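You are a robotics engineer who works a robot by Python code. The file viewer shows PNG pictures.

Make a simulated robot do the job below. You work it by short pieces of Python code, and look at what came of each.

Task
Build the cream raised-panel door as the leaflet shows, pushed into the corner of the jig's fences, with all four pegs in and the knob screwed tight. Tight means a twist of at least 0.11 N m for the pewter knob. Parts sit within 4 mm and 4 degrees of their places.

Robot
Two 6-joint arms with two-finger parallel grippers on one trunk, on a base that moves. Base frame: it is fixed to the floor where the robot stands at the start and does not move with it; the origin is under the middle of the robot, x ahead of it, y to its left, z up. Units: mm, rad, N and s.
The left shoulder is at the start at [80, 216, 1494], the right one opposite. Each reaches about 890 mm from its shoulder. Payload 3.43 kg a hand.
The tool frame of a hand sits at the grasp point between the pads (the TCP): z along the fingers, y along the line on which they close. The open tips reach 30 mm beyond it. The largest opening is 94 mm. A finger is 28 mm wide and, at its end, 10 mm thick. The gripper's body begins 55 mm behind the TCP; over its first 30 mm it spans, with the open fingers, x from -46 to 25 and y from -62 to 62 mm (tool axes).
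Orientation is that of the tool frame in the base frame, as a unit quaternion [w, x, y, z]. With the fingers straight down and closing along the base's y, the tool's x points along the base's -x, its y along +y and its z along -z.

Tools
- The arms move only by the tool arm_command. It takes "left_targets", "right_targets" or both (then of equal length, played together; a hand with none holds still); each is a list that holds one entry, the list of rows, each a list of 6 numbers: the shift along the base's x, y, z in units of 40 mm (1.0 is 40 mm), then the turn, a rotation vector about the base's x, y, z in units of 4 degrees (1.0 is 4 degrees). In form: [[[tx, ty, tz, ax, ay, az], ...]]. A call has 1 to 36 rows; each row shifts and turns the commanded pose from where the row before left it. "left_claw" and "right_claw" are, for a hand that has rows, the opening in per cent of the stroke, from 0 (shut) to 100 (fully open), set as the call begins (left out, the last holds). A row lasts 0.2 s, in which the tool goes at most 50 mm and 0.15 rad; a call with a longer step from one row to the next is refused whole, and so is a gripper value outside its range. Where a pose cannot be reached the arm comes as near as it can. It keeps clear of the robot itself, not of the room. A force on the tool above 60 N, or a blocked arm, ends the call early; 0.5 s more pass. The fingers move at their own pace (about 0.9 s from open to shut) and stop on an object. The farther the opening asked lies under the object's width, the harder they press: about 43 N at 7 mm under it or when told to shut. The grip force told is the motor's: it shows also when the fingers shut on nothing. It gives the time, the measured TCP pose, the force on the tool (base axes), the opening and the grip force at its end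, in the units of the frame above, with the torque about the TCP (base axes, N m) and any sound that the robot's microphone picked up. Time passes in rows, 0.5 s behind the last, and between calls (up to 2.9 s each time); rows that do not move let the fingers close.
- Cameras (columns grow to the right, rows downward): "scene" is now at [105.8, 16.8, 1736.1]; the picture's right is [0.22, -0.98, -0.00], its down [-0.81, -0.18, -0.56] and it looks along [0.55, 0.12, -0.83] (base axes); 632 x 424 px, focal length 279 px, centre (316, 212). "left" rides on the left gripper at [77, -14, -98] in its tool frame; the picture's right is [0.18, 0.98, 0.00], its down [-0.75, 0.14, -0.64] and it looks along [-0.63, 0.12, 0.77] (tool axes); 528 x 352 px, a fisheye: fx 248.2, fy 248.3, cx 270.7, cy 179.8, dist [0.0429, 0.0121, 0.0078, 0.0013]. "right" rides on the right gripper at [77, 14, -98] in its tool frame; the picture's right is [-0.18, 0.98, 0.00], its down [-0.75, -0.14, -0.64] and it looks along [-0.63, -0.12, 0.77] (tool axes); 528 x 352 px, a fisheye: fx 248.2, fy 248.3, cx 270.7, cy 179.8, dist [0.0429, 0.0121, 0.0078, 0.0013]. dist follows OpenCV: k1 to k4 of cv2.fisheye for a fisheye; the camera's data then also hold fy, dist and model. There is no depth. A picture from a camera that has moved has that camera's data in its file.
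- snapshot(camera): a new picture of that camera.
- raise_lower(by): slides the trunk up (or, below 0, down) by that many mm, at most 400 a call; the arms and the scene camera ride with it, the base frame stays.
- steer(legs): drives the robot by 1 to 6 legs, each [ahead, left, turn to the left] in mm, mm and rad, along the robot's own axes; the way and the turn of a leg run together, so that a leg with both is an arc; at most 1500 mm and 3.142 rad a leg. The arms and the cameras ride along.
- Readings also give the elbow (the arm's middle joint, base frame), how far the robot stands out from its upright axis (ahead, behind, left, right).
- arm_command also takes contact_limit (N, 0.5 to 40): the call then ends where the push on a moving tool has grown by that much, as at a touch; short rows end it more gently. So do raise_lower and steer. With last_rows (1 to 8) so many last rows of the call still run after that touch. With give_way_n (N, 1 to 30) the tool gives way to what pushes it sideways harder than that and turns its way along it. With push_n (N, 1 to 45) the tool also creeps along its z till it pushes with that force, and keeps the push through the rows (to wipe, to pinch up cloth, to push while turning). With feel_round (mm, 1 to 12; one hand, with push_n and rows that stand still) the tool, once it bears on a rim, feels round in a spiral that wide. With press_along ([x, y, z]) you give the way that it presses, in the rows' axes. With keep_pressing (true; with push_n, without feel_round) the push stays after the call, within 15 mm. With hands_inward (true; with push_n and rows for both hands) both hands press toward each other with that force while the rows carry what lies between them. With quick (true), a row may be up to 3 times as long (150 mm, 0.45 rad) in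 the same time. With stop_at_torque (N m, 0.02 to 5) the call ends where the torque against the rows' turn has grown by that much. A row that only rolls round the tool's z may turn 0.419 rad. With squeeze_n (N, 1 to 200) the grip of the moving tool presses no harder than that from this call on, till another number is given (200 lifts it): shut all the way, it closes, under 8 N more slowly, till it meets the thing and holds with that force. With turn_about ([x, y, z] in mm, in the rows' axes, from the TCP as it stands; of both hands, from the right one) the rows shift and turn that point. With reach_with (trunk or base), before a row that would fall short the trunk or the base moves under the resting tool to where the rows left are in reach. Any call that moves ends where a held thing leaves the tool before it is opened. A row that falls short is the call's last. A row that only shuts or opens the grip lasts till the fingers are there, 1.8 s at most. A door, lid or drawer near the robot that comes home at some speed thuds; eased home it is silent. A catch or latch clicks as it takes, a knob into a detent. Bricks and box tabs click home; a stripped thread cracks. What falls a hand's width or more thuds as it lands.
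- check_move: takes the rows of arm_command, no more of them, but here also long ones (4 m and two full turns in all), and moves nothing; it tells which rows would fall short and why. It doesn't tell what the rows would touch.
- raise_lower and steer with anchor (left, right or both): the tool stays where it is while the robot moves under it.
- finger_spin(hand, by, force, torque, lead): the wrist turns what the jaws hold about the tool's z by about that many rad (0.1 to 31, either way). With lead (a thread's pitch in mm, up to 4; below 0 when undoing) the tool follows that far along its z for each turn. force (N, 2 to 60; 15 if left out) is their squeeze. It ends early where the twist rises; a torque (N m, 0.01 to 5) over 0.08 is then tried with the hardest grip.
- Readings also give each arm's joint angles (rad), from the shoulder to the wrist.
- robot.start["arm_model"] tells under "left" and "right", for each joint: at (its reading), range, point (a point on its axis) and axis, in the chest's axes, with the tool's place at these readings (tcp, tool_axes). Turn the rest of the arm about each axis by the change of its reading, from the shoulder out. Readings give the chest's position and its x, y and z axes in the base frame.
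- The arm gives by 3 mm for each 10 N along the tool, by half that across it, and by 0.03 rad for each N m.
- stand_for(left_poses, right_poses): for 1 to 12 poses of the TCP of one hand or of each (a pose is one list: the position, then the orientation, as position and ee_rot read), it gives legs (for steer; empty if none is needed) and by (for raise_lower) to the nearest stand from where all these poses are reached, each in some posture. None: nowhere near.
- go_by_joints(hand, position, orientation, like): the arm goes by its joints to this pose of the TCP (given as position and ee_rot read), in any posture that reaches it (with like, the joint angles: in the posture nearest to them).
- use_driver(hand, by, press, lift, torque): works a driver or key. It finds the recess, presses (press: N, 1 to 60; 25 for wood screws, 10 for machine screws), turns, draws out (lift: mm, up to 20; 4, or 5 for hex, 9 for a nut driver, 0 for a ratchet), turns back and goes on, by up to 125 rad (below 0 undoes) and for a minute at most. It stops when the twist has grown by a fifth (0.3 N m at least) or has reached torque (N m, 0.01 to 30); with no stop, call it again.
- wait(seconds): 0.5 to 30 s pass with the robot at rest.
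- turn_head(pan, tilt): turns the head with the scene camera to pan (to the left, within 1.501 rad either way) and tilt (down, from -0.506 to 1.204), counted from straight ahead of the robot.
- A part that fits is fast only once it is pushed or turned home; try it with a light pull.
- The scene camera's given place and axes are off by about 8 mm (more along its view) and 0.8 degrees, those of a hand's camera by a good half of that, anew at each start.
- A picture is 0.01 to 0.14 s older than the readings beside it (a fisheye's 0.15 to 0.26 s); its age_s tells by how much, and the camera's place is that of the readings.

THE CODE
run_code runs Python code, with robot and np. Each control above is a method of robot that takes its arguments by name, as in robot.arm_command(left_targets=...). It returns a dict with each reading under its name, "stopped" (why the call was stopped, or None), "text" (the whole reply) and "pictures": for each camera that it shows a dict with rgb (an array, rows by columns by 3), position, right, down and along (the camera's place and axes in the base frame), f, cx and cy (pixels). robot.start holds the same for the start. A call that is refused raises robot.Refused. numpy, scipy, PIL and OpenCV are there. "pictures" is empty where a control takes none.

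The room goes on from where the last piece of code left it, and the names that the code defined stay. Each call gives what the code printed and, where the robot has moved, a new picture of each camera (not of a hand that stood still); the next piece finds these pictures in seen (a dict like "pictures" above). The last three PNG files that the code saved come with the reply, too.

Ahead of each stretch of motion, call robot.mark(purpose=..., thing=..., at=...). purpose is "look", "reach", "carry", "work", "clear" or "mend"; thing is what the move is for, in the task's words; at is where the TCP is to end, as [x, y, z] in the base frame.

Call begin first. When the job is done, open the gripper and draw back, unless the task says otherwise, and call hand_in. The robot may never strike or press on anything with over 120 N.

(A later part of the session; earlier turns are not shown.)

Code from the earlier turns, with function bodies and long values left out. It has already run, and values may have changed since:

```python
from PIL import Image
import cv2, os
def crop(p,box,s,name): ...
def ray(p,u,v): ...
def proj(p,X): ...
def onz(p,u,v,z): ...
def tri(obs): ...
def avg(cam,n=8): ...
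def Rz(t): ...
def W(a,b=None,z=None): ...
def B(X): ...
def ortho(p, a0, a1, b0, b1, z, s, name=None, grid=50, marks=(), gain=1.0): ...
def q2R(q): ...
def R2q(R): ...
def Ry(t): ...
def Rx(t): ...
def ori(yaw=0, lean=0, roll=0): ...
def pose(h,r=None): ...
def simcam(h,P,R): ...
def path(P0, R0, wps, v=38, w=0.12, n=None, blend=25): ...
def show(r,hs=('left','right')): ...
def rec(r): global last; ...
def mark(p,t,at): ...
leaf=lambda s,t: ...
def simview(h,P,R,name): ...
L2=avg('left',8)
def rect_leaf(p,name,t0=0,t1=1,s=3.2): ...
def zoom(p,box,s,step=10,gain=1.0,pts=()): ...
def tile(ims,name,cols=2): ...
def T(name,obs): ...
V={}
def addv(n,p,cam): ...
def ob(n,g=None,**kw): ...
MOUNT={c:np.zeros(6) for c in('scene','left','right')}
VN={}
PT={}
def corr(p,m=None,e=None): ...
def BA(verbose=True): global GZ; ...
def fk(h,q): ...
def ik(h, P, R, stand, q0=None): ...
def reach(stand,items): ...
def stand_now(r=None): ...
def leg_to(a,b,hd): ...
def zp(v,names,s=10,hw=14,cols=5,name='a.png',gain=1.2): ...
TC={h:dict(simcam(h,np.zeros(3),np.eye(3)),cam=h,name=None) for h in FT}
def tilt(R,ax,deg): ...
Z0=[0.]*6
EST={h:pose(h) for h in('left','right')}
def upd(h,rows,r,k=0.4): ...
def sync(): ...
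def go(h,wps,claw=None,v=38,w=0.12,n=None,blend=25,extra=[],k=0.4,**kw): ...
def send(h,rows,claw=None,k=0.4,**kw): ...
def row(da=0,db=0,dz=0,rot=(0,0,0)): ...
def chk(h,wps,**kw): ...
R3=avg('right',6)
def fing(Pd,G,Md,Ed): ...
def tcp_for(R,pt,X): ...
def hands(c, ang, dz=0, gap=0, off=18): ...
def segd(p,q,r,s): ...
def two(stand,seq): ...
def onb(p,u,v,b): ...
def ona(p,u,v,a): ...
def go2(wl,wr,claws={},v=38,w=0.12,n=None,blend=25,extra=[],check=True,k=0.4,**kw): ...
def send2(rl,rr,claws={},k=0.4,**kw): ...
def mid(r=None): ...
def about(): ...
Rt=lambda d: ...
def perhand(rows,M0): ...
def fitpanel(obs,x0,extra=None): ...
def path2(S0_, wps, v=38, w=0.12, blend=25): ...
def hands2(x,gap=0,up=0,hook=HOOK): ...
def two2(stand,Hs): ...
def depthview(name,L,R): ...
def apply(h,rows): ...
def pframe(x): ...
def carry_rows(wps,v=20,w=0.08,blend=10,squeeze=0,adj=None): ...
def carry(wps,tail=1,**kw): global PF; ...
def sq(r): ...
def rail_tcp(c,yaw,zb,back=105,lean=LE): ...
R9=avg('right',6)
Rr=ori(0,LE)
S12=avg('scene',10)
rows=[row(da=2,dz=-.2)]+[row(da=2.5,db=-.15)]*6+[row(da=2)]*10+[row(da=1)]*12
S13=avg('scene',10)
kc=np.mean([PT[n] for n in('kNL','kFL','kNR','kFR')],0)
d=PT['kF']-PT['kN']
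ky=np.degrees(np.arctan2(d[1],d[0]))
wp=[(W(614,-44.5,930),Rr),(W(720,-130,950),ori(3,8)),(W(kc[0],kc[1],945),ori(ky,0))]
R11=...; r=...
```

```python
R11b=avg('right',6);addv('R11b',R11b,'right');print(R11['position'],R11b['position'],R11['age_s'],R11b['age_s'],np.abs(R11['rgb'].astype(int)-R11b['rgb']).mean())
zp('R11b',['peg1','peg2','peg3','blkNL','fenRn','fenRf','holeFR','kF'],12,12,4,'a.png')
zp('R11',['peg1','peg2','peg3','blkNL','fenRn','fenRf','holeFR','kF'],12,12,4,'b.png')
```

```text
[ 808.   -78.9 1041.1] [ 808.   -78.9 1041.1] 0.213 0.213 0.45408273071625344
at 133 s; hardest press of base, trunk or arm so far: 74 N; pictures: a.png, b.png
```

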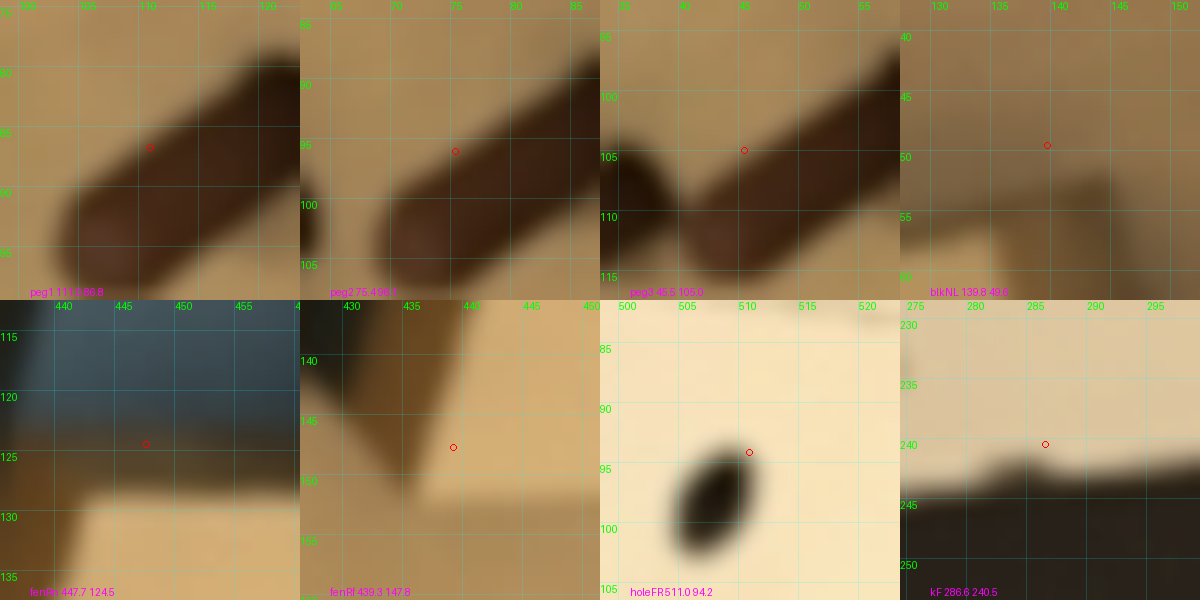

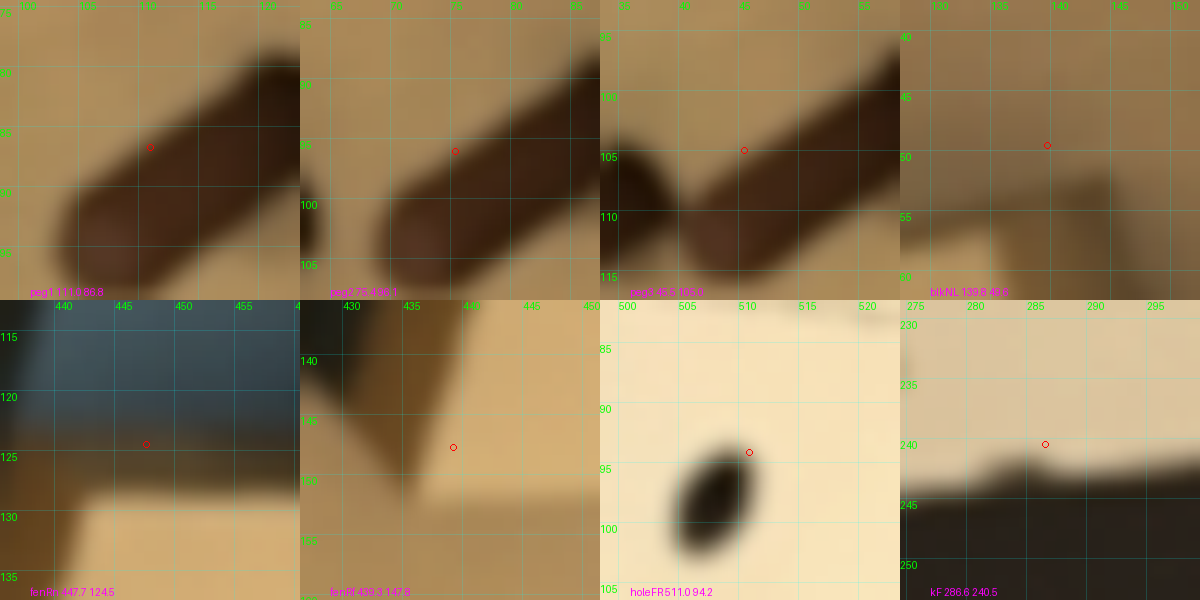

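```python
del V['R11b']
r=go('right',[(W(kc[0],kc[1],882),ori(ky,0))],v=20)
if not r['stopped']: r=send('right',[Z0],claw=0)
R12=avg('right',6);addv('R12',R12,'right')
zp('R12',['peg1','peg2','blkNL','fenRn','fenRf','holeFR'],12,12,3,'a.png')
zoom(R12,(200,0,330,110),8,gain=1.3).save('b.png')
```

```text
t 135.0 stopped: None
right abz [ 850.4 -250.   880.5] yaw 5.8 z-axis [0.0, 0.0, -1.0] F [ 0.5 -1.2  0.6] T [0.0, 0.0, 0.05] w 73.8 gf 0.0 q [0.541, 0.347, 0.0, 1.403, 0.0, -1.751, -0.274] elb [ 534.6 -194.3 1064.7]
   meas-cmd [-0.4 -0.8 -1.5] est [ 850.6 -249.5  881.4] meanF None
   >> hardest press of base, trunk or arm so far: 74 N
   >> stops so far: 1
t 136.7 stopped: None
right abz [ 850.6 -250.   880.7] yaw 5.3 z-axis [-0.0, -0.002, -1.0] F [ 0.5 -0.2 -0.3] T [0.01, -0.04, -0.02] w 49.8 gf 42.9 q [0.541, 0.347, 0.0, 1.405, 0.0, -1.752, -0.267] elb [ 534.6 -194.3 1064.7]
   meas-cmd [-0.  -0.4 -0.7] est [ 850.6 -249.7  881.1] meanF [0.  0.2 0.1]
   >> hardest press of base, trunk or arm so far: 74 N
   >> stops so far: 1
at 137 s; hardest press of base, trunk or arm so far: 74 N; pictures: scene, right, a.png, b.png
```

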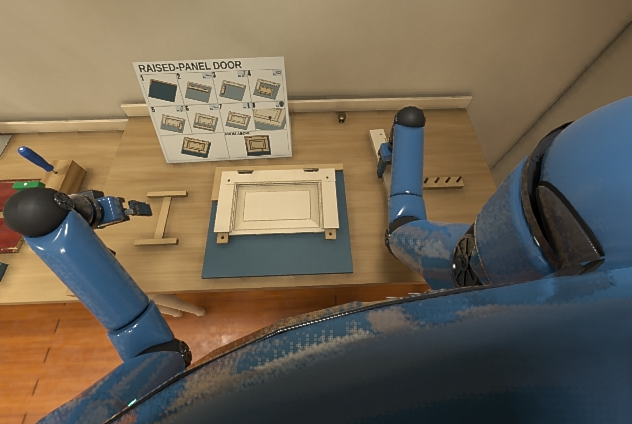

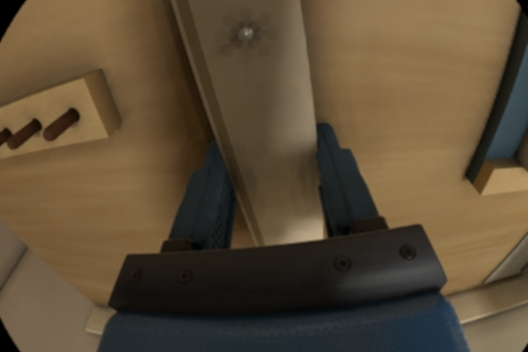

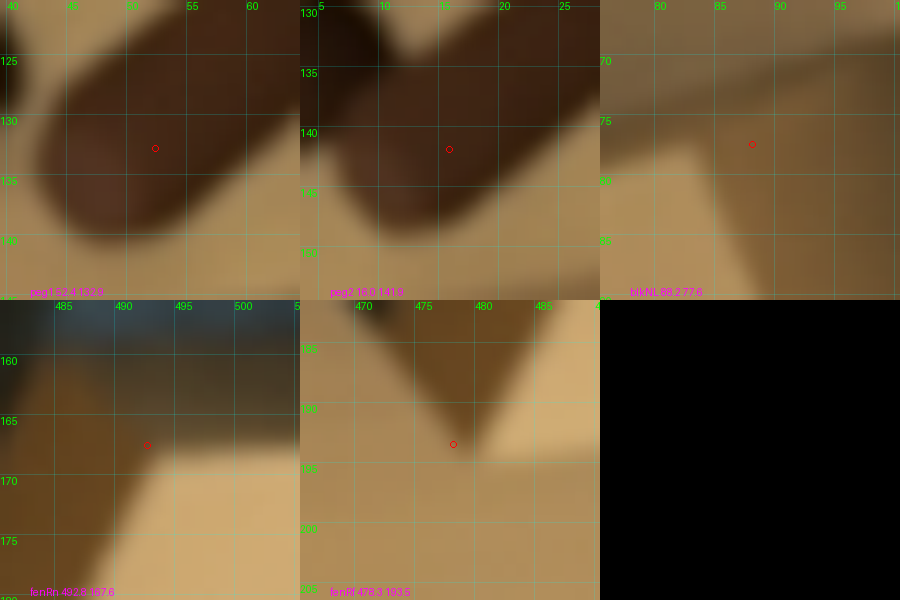

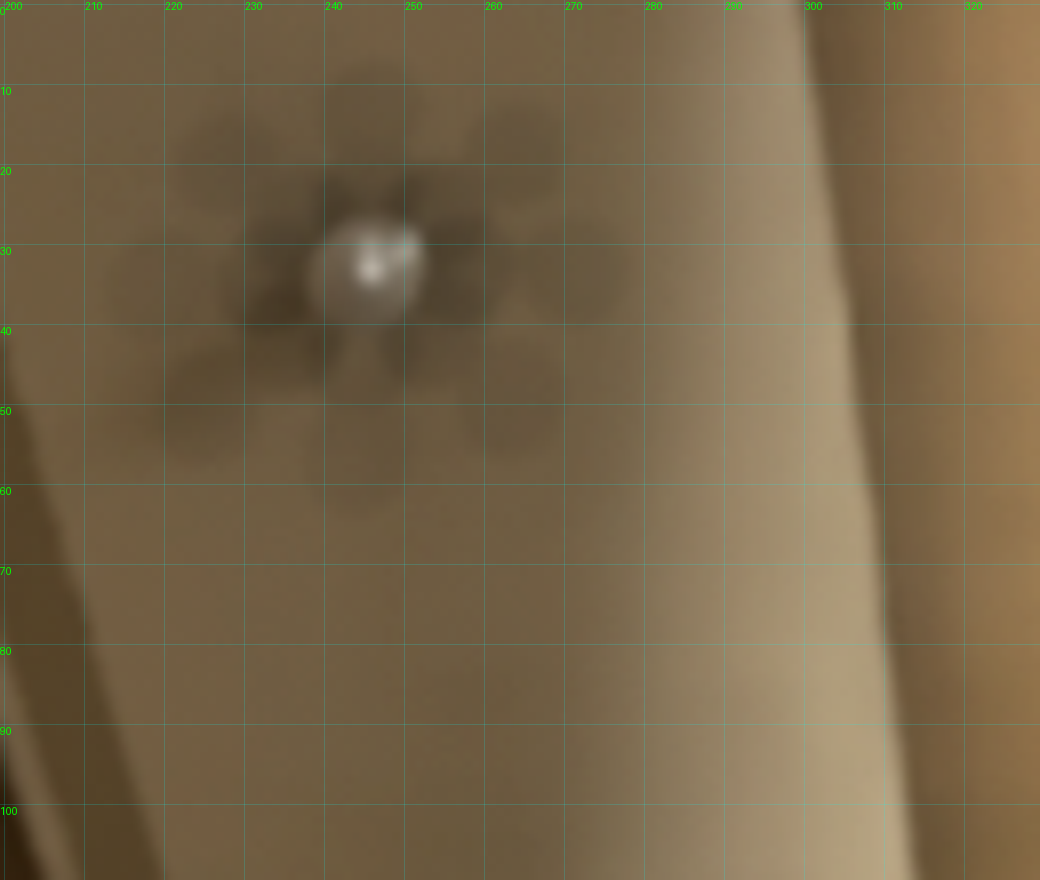

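```python
p=B(EST['right'][0])
wp=[(W(p[0],p[1],929),EST['right'][1]),(W(755,-85,929),ori(42)),(W(620,80,926),ori(84)),(W(586,110,915),ori(90)),(W(587,110.5,897),ori(90))]
r=chk('right',wp,v=30,w=0.11,blend=13)
if 'every row' in r['text']:
    mark('carry','knob stile',W(589,110.5,893))
    r=go('right',wp,v=30,w=0.11,blend=13,extra=[Z0,Z0],k=.6)
    R13=avg('right',6);addv('R13',R13,'right');S15=avg('scene',12);addv('S15',S15,'scene')
    ortho(corr(S15),540,700,-110,320,882,3.5,'a.png',grid=10)
    tile([zoom(R12,(180,0,340,260),3,20),zoom(R13,(180,0,340,260),3,20)],'b.png')
```

```text
20 rows: every row is in reach
t 141.2 stopped: None
right abz [587.4 112.6 898.4] yaw 89.9 z-axis [0.003, -0.003, -1.0] F [ 0.2 -0.6 -2.1] T [0.02, 0.01, 0.01] w 49.8 gf 42.9 q [-0.571, -0.003, 0.0, 1.915, -0.002, -1.911, -0.632] elb [ 402.  -136.9 1033.3]
   meas-cmd [0.4 2.1 1.4] est [587.3 111.8 897.8] meanF [ 0.1  0.2 -2.7]
   >> hardest press of base, trunk or arm so far: 74 N
   >> stops so far: 1
at 141 s; hardest press of base, trunk or arm so far: 74 N; pictures: scene, right, a.png, b.png
```

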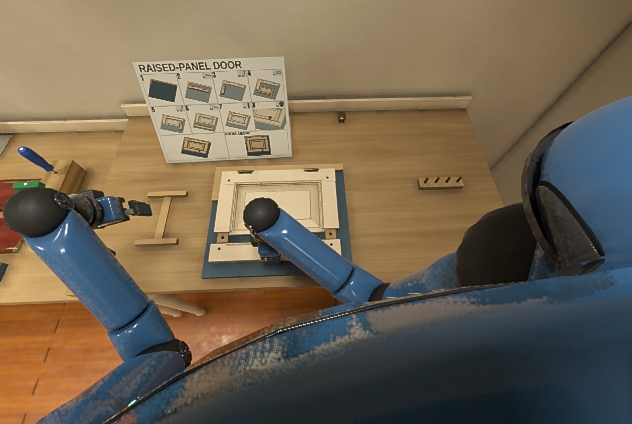

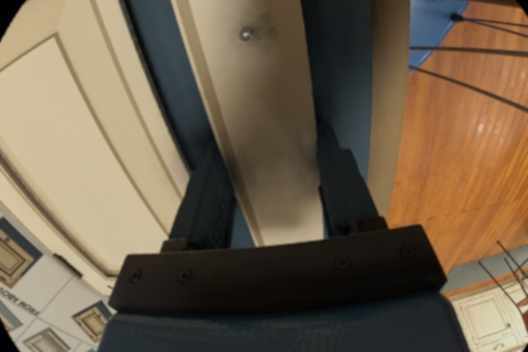

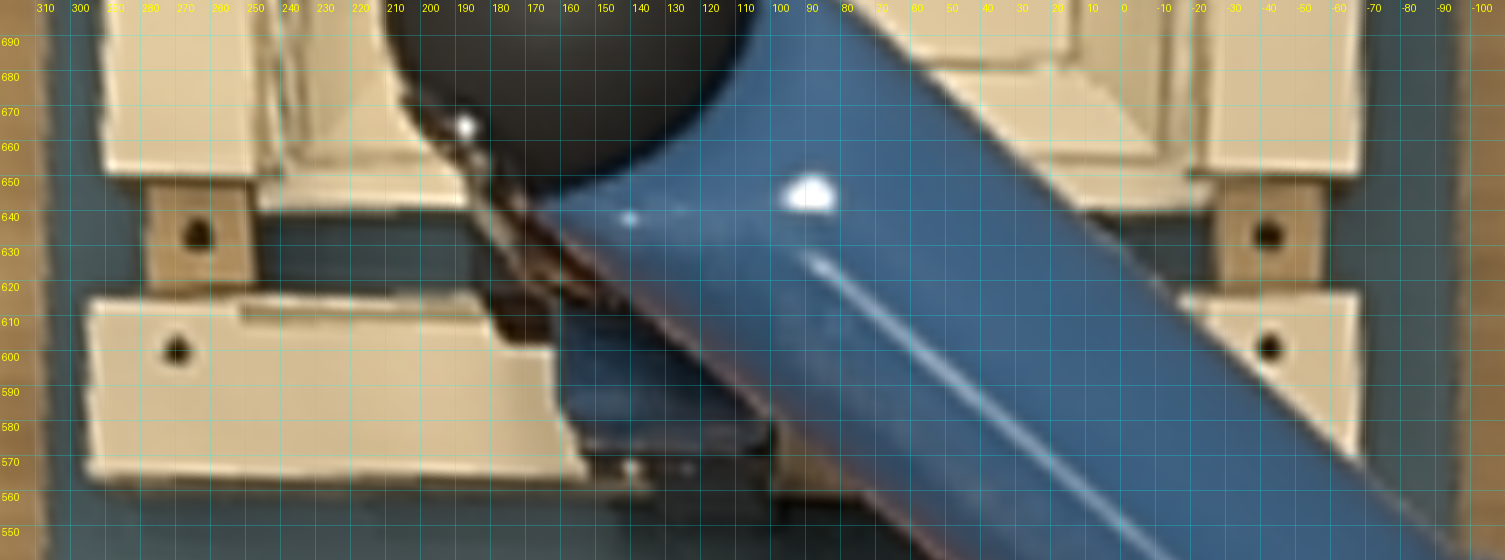

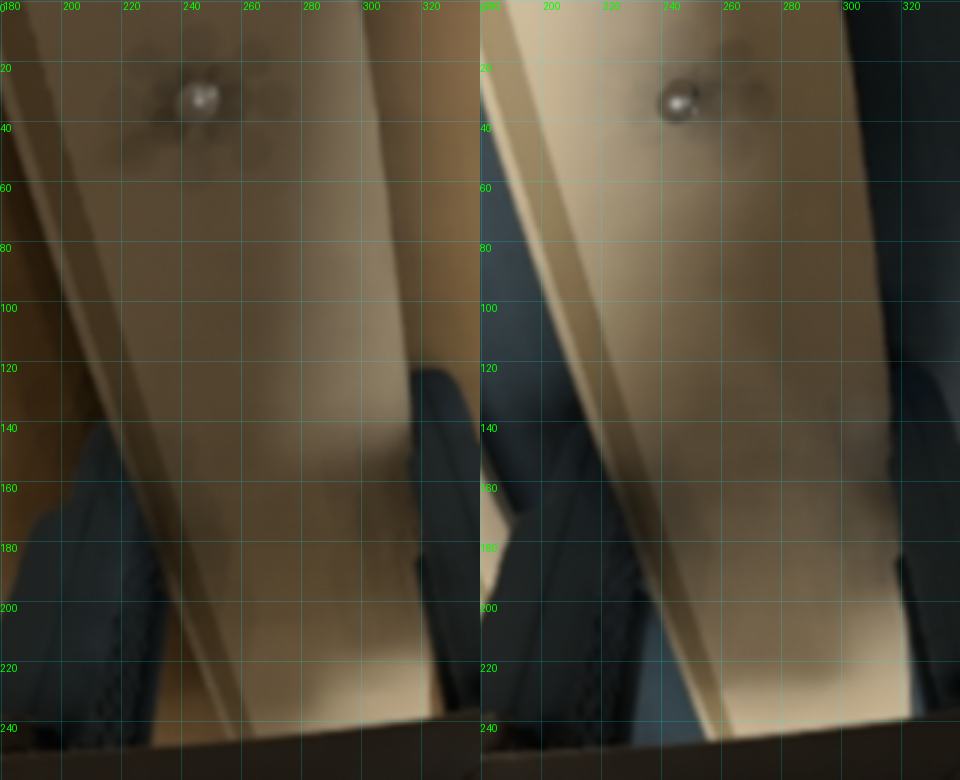

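```python
r=send('right',[row(dz=-1.6,db=-.8,rot=(0,0,-.1)),row(dz=-1.4,db=-.7)]+[row(dz=-.6)]*9,contact_limit=3.5,k=1)
mark('work','knob stile',W(603,111,893))
r=send('right',[row(da=2,dz=-.3),row(da=2)]+[row(da=1.3)]*9+[Z0,Z0],contact_limit=7,k=1)
S16=avg('scene',12);addv('S16',S16,'scene')
ortho(corr(S16),540,700,-110,320,882,3.5,'a.png',grid=10)
```

```text
t 143.8 stopped: stopped in row 11 (right hand): the force on the tool changed by as much as was asked; the commanded pose now lies on the row's line, as far along as the tool got
right abz [588.7 110.8 892.8] yaw 89.9 z-axis [0.003, -0.0, -1.0] F [ 0.7 -0.7 -1.8] T [0.05, -0.04, -0.02] w 49.8 gf 43.4 q [-0.565, -0.009, 0.0, 1.904, -0.002, -1.895, -0.637] elb [ 400.4 -138.6 1028.5]
   meas-cmd [1.4 0.5 3.4] est [588.7 110.8 892.8] meanF None
   >> hardest press of base, trunk or arm so far: 74 N
   >> stops so far: 1
   >> stopped in row 11 (right hand): the force on the tool changed by as much as was asked; the commanded pose now lies on the row's line, as far along as the tool got
t 146.6 stopped: None
right abz [602.1 112.9 893.2] yaw 89.9 z-axis [0.003, -0.003, -1.0] F [ 0.1 -0.  -2.6] T [-0.0, -0.01, 0.04] w 49.8 gf 43.1 q [-0.532, 0.017, 0.0, 1.876, -0.002, -1.892, -0.668] elb [ 408.5 -132.3 1035.3]
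   meas-cmd [-2.3  2.1  0.7] est [602.1 112.9 893.2] meanF [ 0.  -0.1 -1.8]
   >> hardest press of base, trunk or arm so far: 74 N
   >> stops so far: 1
at 147 s; hardest press of base, trunk or arm so far: 74 N; pictures: scene, right, a.png
```

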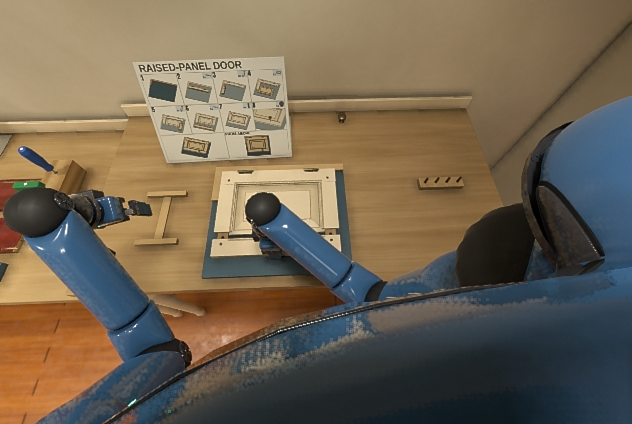

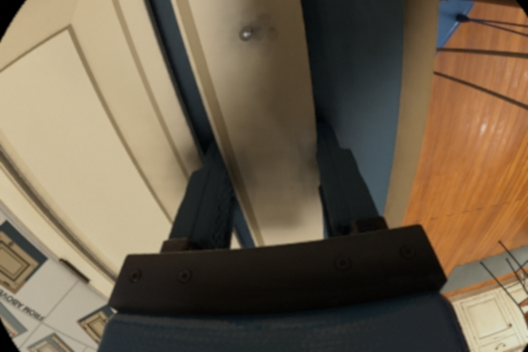

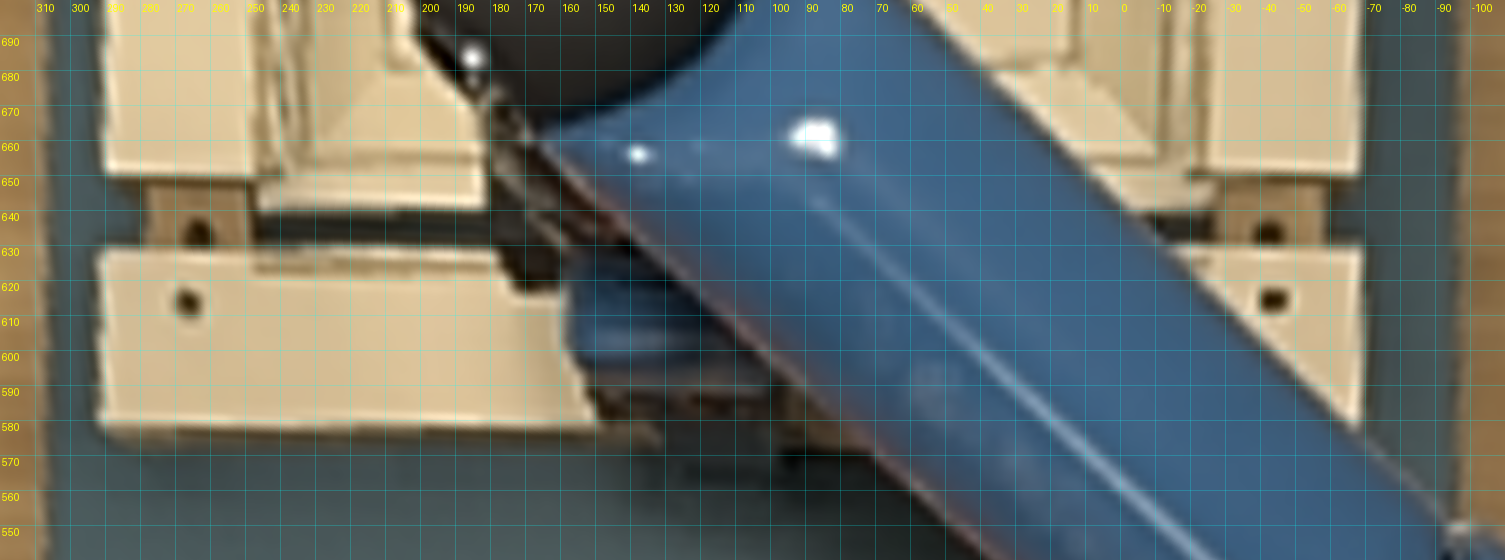

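```python
mark('work','knob stile',W(624,111.5,905))
EST['right']=(W(603,112,893),ori(89.9))
r=send('right',[Z0,Z0],claw=59.5)
Rt=tilt(ori(90),(0,1,0),-15);hw=r['right_grip_width']/2
r=go('right',[(tcp_for(Rt,(0,hw,30),(603-hw+1,112,867)),Rt)],v=6,w=0.075)
hw=33
P,R=EST['right'];tgt=tcp_for(Rt,(0,hw,30),(577,112,866.5));d=B(tgt-P)
rows=[Z0]+[row(*(d/3))]*3+[row(da=2)]*9+[row(da=1)]*14
r=send('right',rows,claw=70,contact_limit=16,k=1)
P,R=pose('right');print('tip',B(P+R@[0,r['right_grip_width']/2,30]))
S17=avg('scene',12);addv('S17',S17,'scene')
ortho(corr(S17),570,880,-110,320,882,3.3,'a.png',grid=10)
```

```text
t 148.4 stopped: None
right abz [602.3 112.8 892.7] yaw 89.9 z-axis [0.003, -0.003, -1.0] F [0.4 0.4 0. ] T [-0.02, 0.0, 0.01] w 55.7 gf 0.2 q [-0.532, 0.017, 0.0, 1.873, -0.002, -1.89, -0.67] elb [ 405.5 -135.  1032.8]
   meas-cmd [-0.7  0.8 -0.3] est [602.7 112.3 892.9] meanF [-0.3 -0.1 -0.2]
   >> hardest press of base, trunk or arm so far: 74 N
   >> stops so far: 1
t 149.9 stopped: None
right abz [596.4 110.6 902.4] yaw 89.8 z-axis [0.254, -0.001, -0.967] F [-0.5 -0.4 -0.2] T [-0.02, 0.04, 0.01] w 55.7 gf 0.0 q [-0.675, -0.075, 0.0, 1.983, -0.227, -1.773, -0.586] elb [ 386.8 -157.  1030.5]
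   meas-cmd [ 1.1 -1.4 -0.8] est [595.7 111.4 902.9] meanF None
   >> hardest press of base, trunk or arm so far: 74 N
   >> stops so far: 1
t 156.3 stopped: stopped in row 27 (right hand): the force on the tool changed by as much as was asked; the commanded pose now lies on the row's line, as far along as the tool got
right abz [625.1 110.1 904.3] yaw 89.9 z-axis [0.228, 0.009, -0.974] F [-6.8  1.   0.1] T [0.06, 0.27, -0.01] w 66.3 gf 2.9 q [-0.579, -0.026, 0.0, 1.939, -0.183, -1.765, -0.67] elb [ 396.  -145.2 1031.9]
   meas-cmd [-8.  -1.9  0.3] est [625.1 110.1 904.3] meanF None
   >> hardest press of base, trunk or arm so far: 74 N
   >> stops so far: 1
   >> stopped in row 27 (right hand): the force on the tool changed by as much as was asked; the commanded pose now lies on the row's line, as far along as the tool got
tip [599.7 110.4 867.5]
at 156 s; hardest press of base, trunk or arm so far: 74 N; pictures: scene, right, a.png
```

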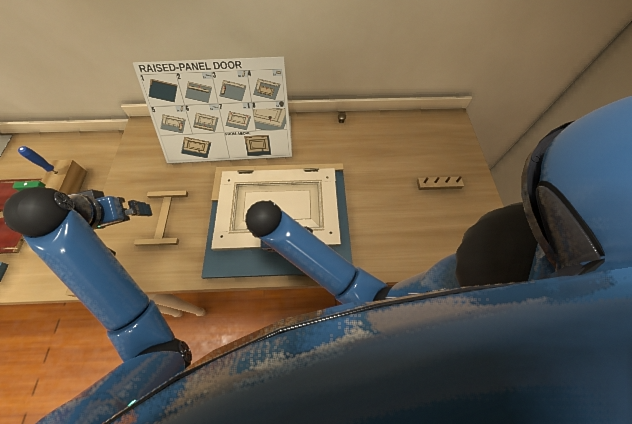

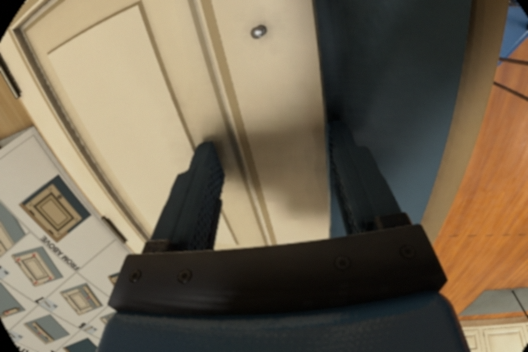

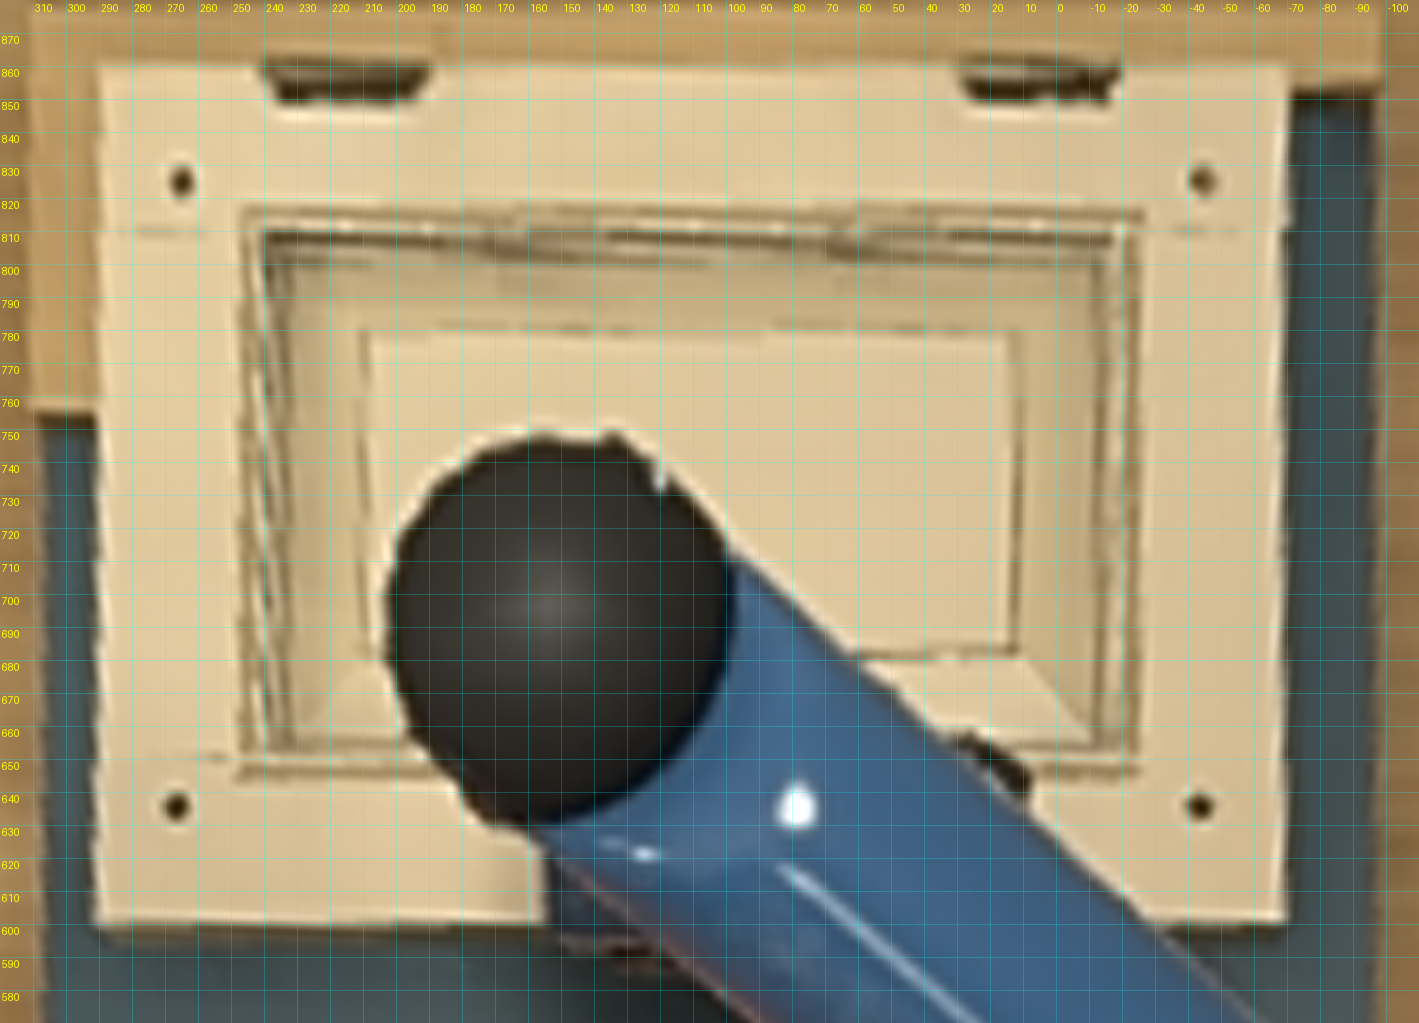

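```python
def rect_part(p,s0,s1,t0,t1,k=9):
    ss,tt=np.meshgrid(np.linspace(s0,s1,int(418*(s1-s0)*k)),np.linspace(t1,t0,int(316*(t1-t0)*k)))
    X=np.stack([922+142*tt,490-418*ss,845+282*tt],-1)@Rz(0.219).T;uv=proj(p,X).astype(np.float32)
    return Image.fromarray(cv2.remap(p['rgb'],uv[...,0],uv[...,1],cv2.INTER_CUBIC))
tile([rect_part(L2,.5,.99,.33,.66,7),rect_part(R3,.5,.99,.33,.66,7)],'a.png',1)
zoom(R9,(70,0,390,150),5,gain=1.8).save('b.png')
```

```text
at 156 s; hardest press of base, trunk or arm so far: 74 N; pictures: a.png, b.png
```

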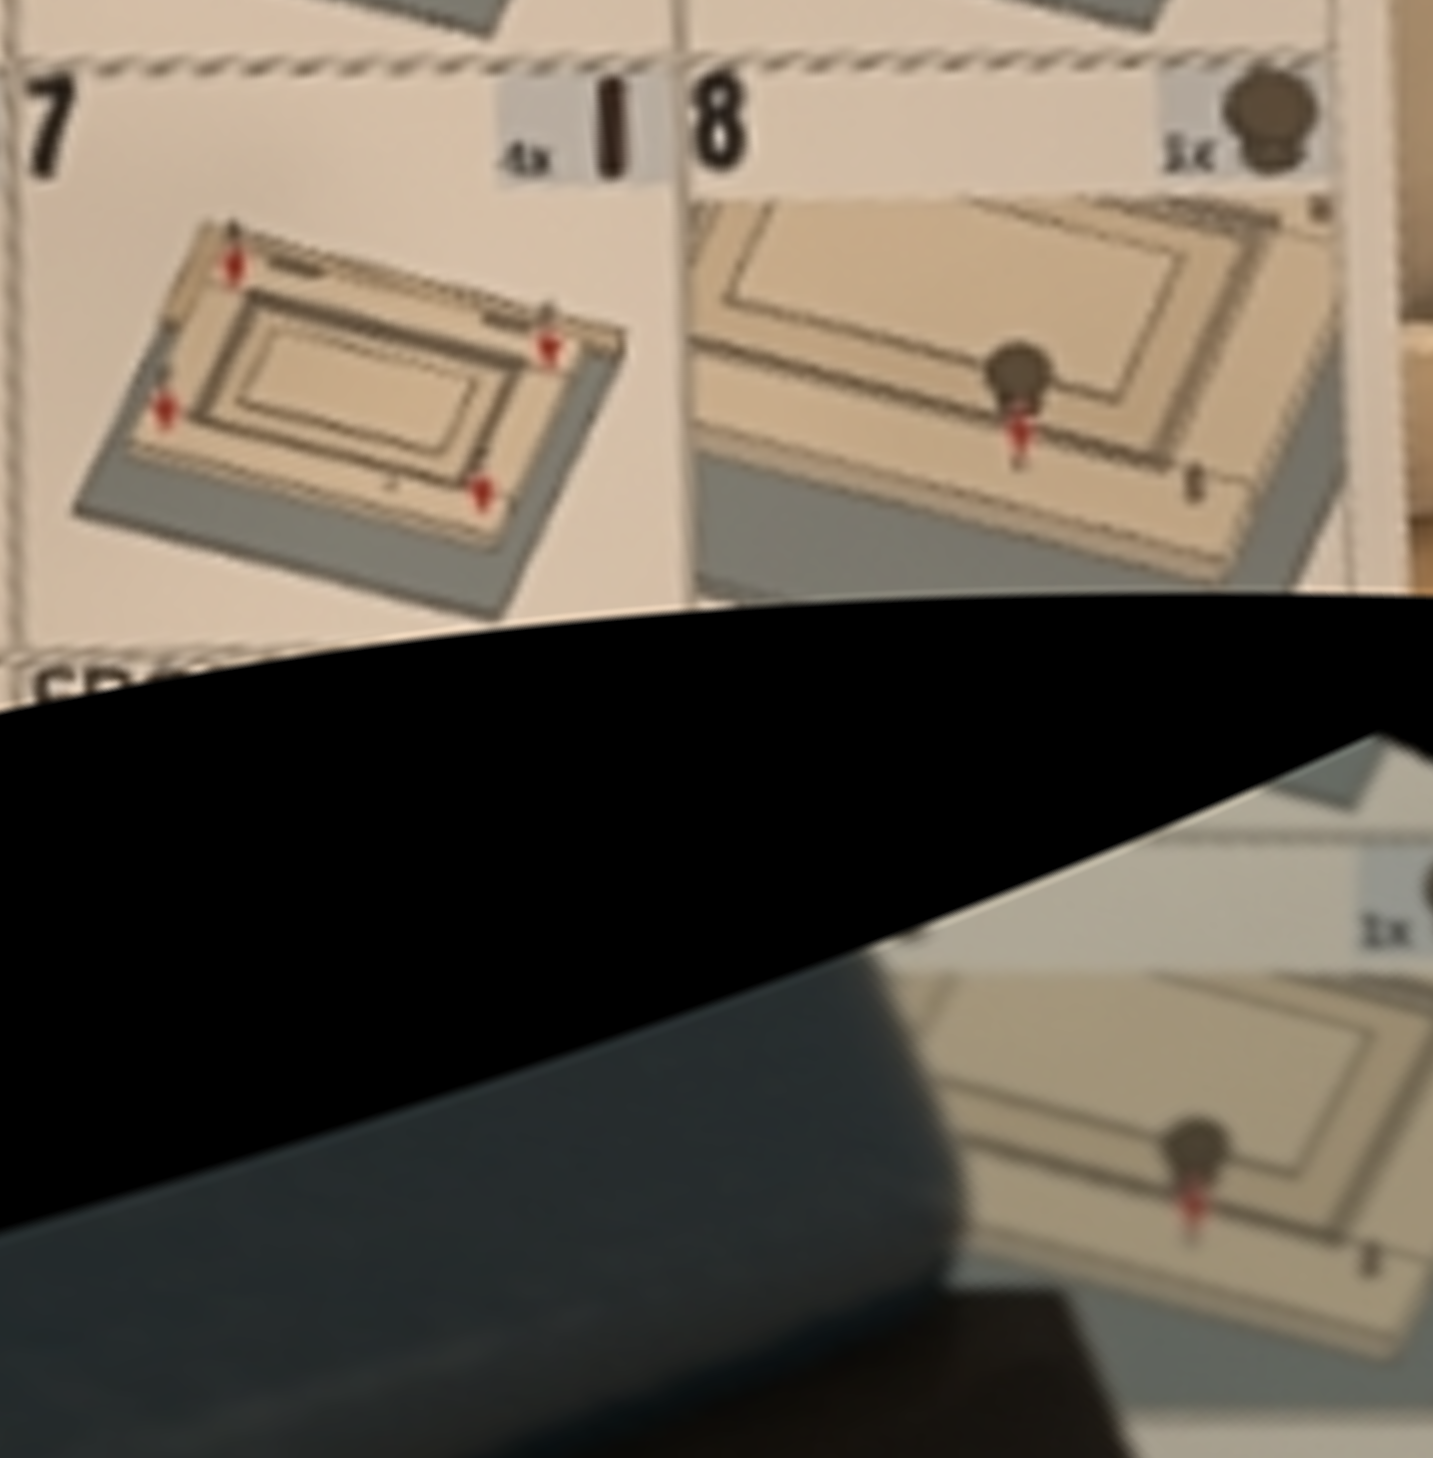

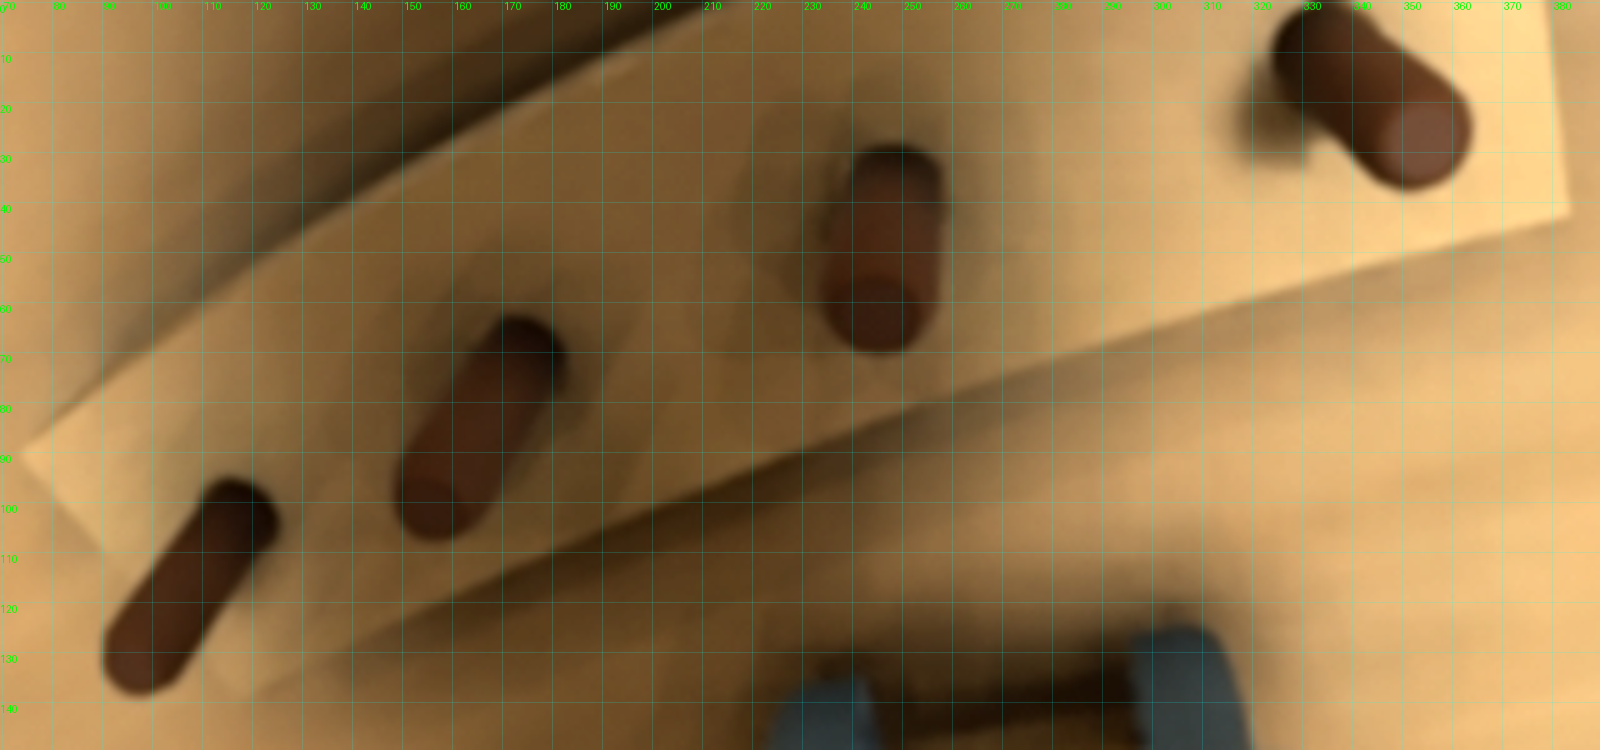

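```python
ob('peg1',R9=(353.5,27.7),R12=(48.3,135.5));ob('peg2',R9=(245.7,62.3),R12=(11,144));ob('peg3',R9=(156.3,101));ob('peg4',R9=(97.5,132.5));ob('fenRn',R12=(493.2,168));ob('fenRf',R12=(480.3,195));ob('blkNL',R12=(83.5,77.7));ob('kF',R9=(474.3,211.6))
BA(['peg','knob']);print(VN['R9'],VN['R12'])
ZP=GZ['pegtop']-12+30
def pegpose(n,dz=0,yaw=0): return W(PT[n][0],PT[n][1],ZP+dz),ori(yaw)
P,R=EST['right'];p=B(P)
wp=[(W(p[0]-5,p[1],p[2]+6),R),(W(p[0]-2,p[1]-5,932),tilt(ori(86),(0,1,0),-12)),(W(745,-100,940),ori(45)),pegpose('peg1',26),pegpose('peg1',14)]
r=chk('right',wp,v=38,blend=14)
if 'every row' in r['text']:
    mark('reach','peg',pegpose('peg1')[0])
    P,R=EST['right'];rows=path(P,R,wp,38,.12,None,14)
    r=send('right',rows[:3],k=0)   if False else None
    r=go('right',wp[:2],v=20,blend=6) if False else None
```

```text
scene [-3.  -2.3  6.5] [-0.26, 0.73, 0.26] sd [2.2 2.2 1.3] [0.13, 0.12, 0.08]
left [-7.8 -0.4 -0.8] [-0.15, -0.47, -0.19] sd [0.4 0.7 0.8] [0.12, 0.09, 0.08]
right [-1.4 -3.3 -2. ] [-0.03, 0.29, -0.37] sd [0.3 0.7 0.8] [0.12, 0.09, 0.07]
{'blk': (867.5, 1.1), 'door': (881.9, 1.1), 'fence': (873.4, 1.0), 'field': (885.2, 1.9), 'jig': (862.0, 0.7), 'pegtop': (890.5, 1.0), 'stile': (870.4, 1.0), 'table': (850.9, 1.5), 'tenon': (863.2, 1.1), 'tongue': (877.3, 1.0)}
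peg1 [ 804.8 -357.2  890.5] [0.6 0.5 1. ] 6
peg2 [ 804.8 -392.3  890.5] [0.6 0.5 1. ] 7
peg3 [ 804.8 -427.9  890.5] [0.6 0.6 1.1] 5
peg4 [ 804.6 -462.6  890.5] [0.6 0.7 1.1] 4
knob [1093.2 -115.4  870.9] [1.2 0.8 1.2] 5
big: [('L3', 'fenLo', [1.1, 0.4])]
[-0.2  0.3 -0.4  0.  -0.  -0. ] [ 0.3  0.4 -1.6  0.   0.  -0. ]
17 rows: every row is in reach
at 156 s; hardest press of base, trunk or arm so far: 74 N; pictures: scene
```

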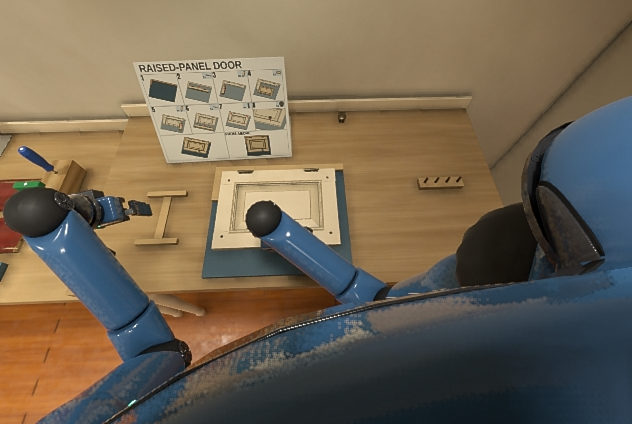

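```python
P,R=EST['right'];p=B(P)
mark('clear','knob stile',W(p[0]-2,p[1],940))
r=go('right',[(W(p[0]-5,p[1],p[2]+6),R),(W(p[0],p[1]-3,941),tilt(ori(84),(0,1,0),-11))],v=20,blend=4)
wp=[(W(760,-90,944),ori(45,2)),pegpose('peg1',30),pegpose('peg1',10)]
r=chk('right',wp,v=38,blend=14)
if 'every row' in r['text']:
    mark('reach','peg',pegpose('peg1')[0])
    r=go('right',wp,claw=24,v=38,blend=14,extra=[row(dz=-5),row(dz=-3),row(dz=-2),Z0,Z0],k=.6)
    Pa=avg('right',6);addv('Pa',Pa,'right')
    zoom(Pa,(200,90,350,230),7,gain=1.6,pts=[W(PT['peg1'])]).save('a.png')
```

```text
t 157.7 stopped: None
right abz [627.5 107.4 939.9] yaw 83.9 z-axis [0.215, -0.008, -0.977] F [ 0.5  0.3 -0.3] T [-0.03, 0.02, -0.02] w 65.5 gf 0.0 q [-0.572, 0.01, 0.0, 2.019, -0.192, -1.902, -0.6] elb [ 408.4 -136.5 1031.5]
   meas-cmd [ 2.4  0.3 -1.1] est [626.1 107.2 940.6] meanF None
   >> hardest press of base, trunk or arm so far: 74 N
   >> stops so far: 1
16 rows: every row is in reach
t 162.0 stopped: None
right abz [ 806.9 -357.5  909. ] yaw 0.4 z-axis [-0.004, -0.016, -1.0] F [-0.3  0.4 -0.4] T [-0.03, -0.03, 0.03] w 23.1 gf 0.0 q [0.78, 0.323, 0.0, 1.524, -0.016, -1.843, -0.422] elb [ 517.1 -227.  1061.1]
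   meas-cmd [ 2.2 -0.3  0.5] est [ 806.1 -357.4  908.8] meanF [-0.  -0.1 -0.2]
   >> hardest press of base, trunk or arm so far: 74 N
   >> stops so far: 1
at 162 s; hardest press of base, trunk or arm so far: 74 N; pictures: scene, right, a.png
```

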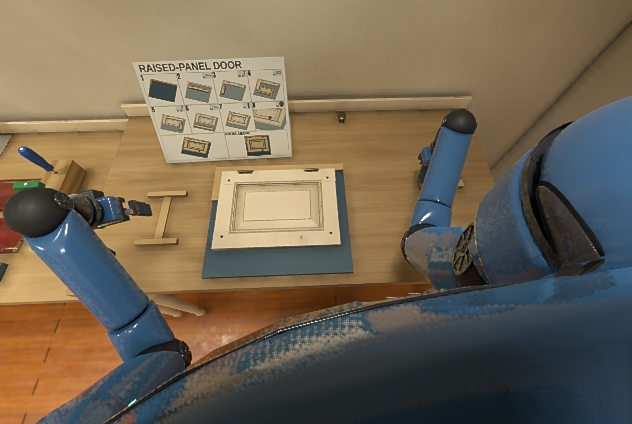

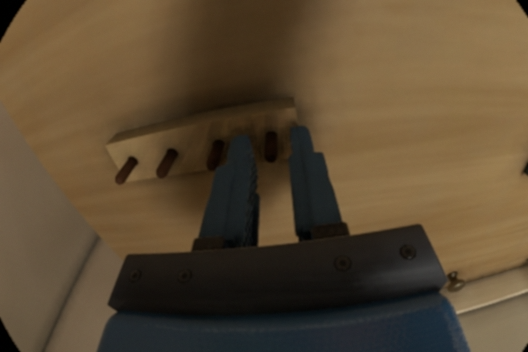

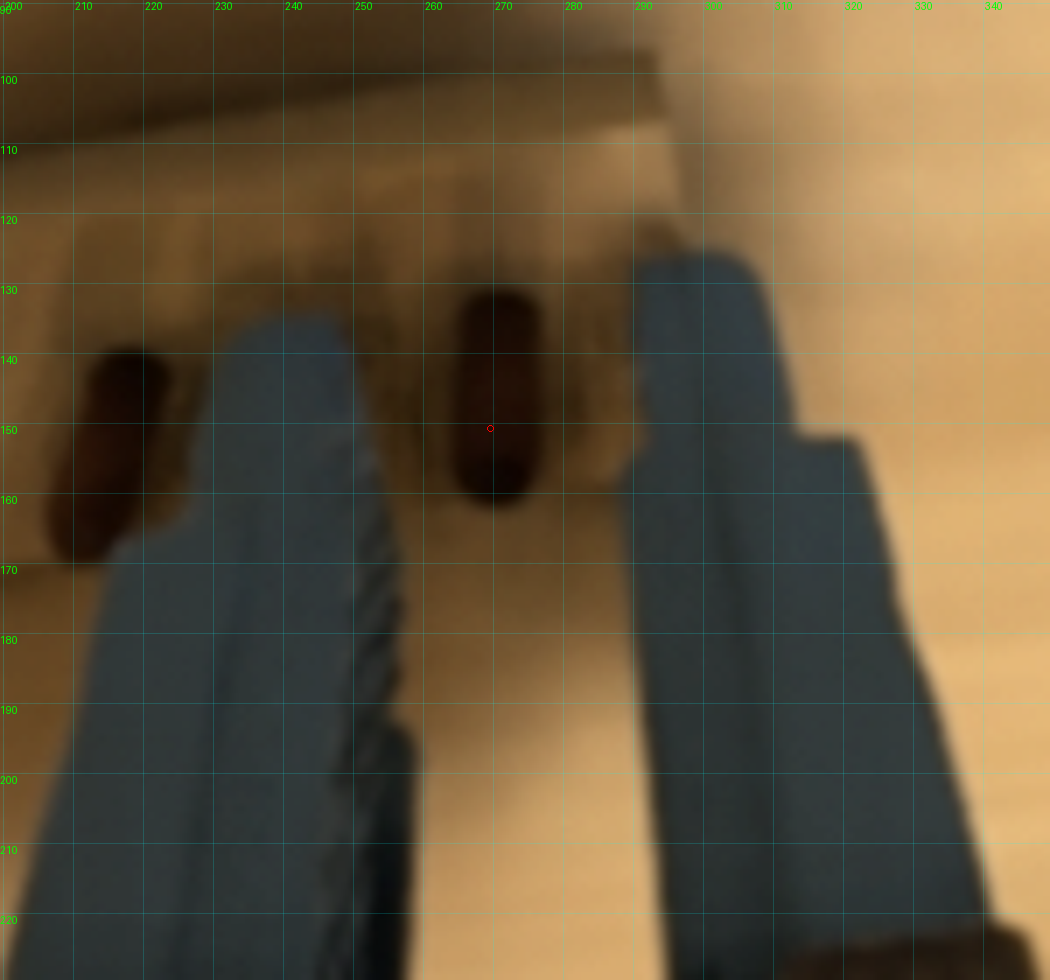

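```python
def tcam(h='right'): return corr(TC[h],MOUNT[h],np.zeros(6))
def tool_onz(u,v,z): 
    o,d=ray(tcam(),u,v);return o+d*(z-o[2])/d[2]
def tool_ony(u,v,y): 
    o,d=ray(tcam(),u,v);return o+d*(y-o[1])/d[1]
print(tool_onz(270.5,157.3,18.5),tool_onz(270.5,135.5,41.5))
r=send('right',[Z0],claw=0)
Pb=avg('right',6)
HOLE={'NR':(635,-44.0),'NL':(635,265.8),'FR':(824.8,-44.8),'FL':(824.6,264.6)}
p=B(EST['right'][0])
wp=[(W(p[0],p[1],p[2]+26),ori(0)),(W(p[0]-3,p[1]+3,948),ori(0)),(W(720,-150,950),ori(0)),(W(640,-50,947),ori(0)),(W(635,-44,944),ori(0))]
two=None
r=chk('right',wp,v=32,blend=8)
```

```text
[ 1.5 -0.9 18.5] [ 2.5 -0.7 41.5]
t 162.8 stopped: None
right abz [ 807.  -358.9  908.4] yaw 0.4 z-axis [-0.004, -0.016, -1.0] F [ 0.2  1.3 -0.7] T [-0.01, 0.01, -0.01] w 6.4 gf 43.3 q [0.78, 0.325, 0.0, 1.524, -0.016, -1.845, -0.421] elb [ 517.1 -227.  1061.1]
   meas-cmd [ 1.  -1.6 -0.4] est [ 806.4 -358.   908.6] meanF [0.  0.1 0.1]
   >> hardest press of base, trunk or arm so far: 74 N
   >> stops so far: 1
15 rows: right hand would fall short: row 6, 7, 8, 10 (row 6: joint 5 at its end (1 is at the shoulder); short by 31.0 mm and 0.0 rad; the last pose is in reach with the trunk moved by 50.0 mm; with reach_with the robot looks for a place from which the rows are in reach)
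at 163 s; hardest press of base, trunk or arm so far: 74 N; pictures: scene, right
```

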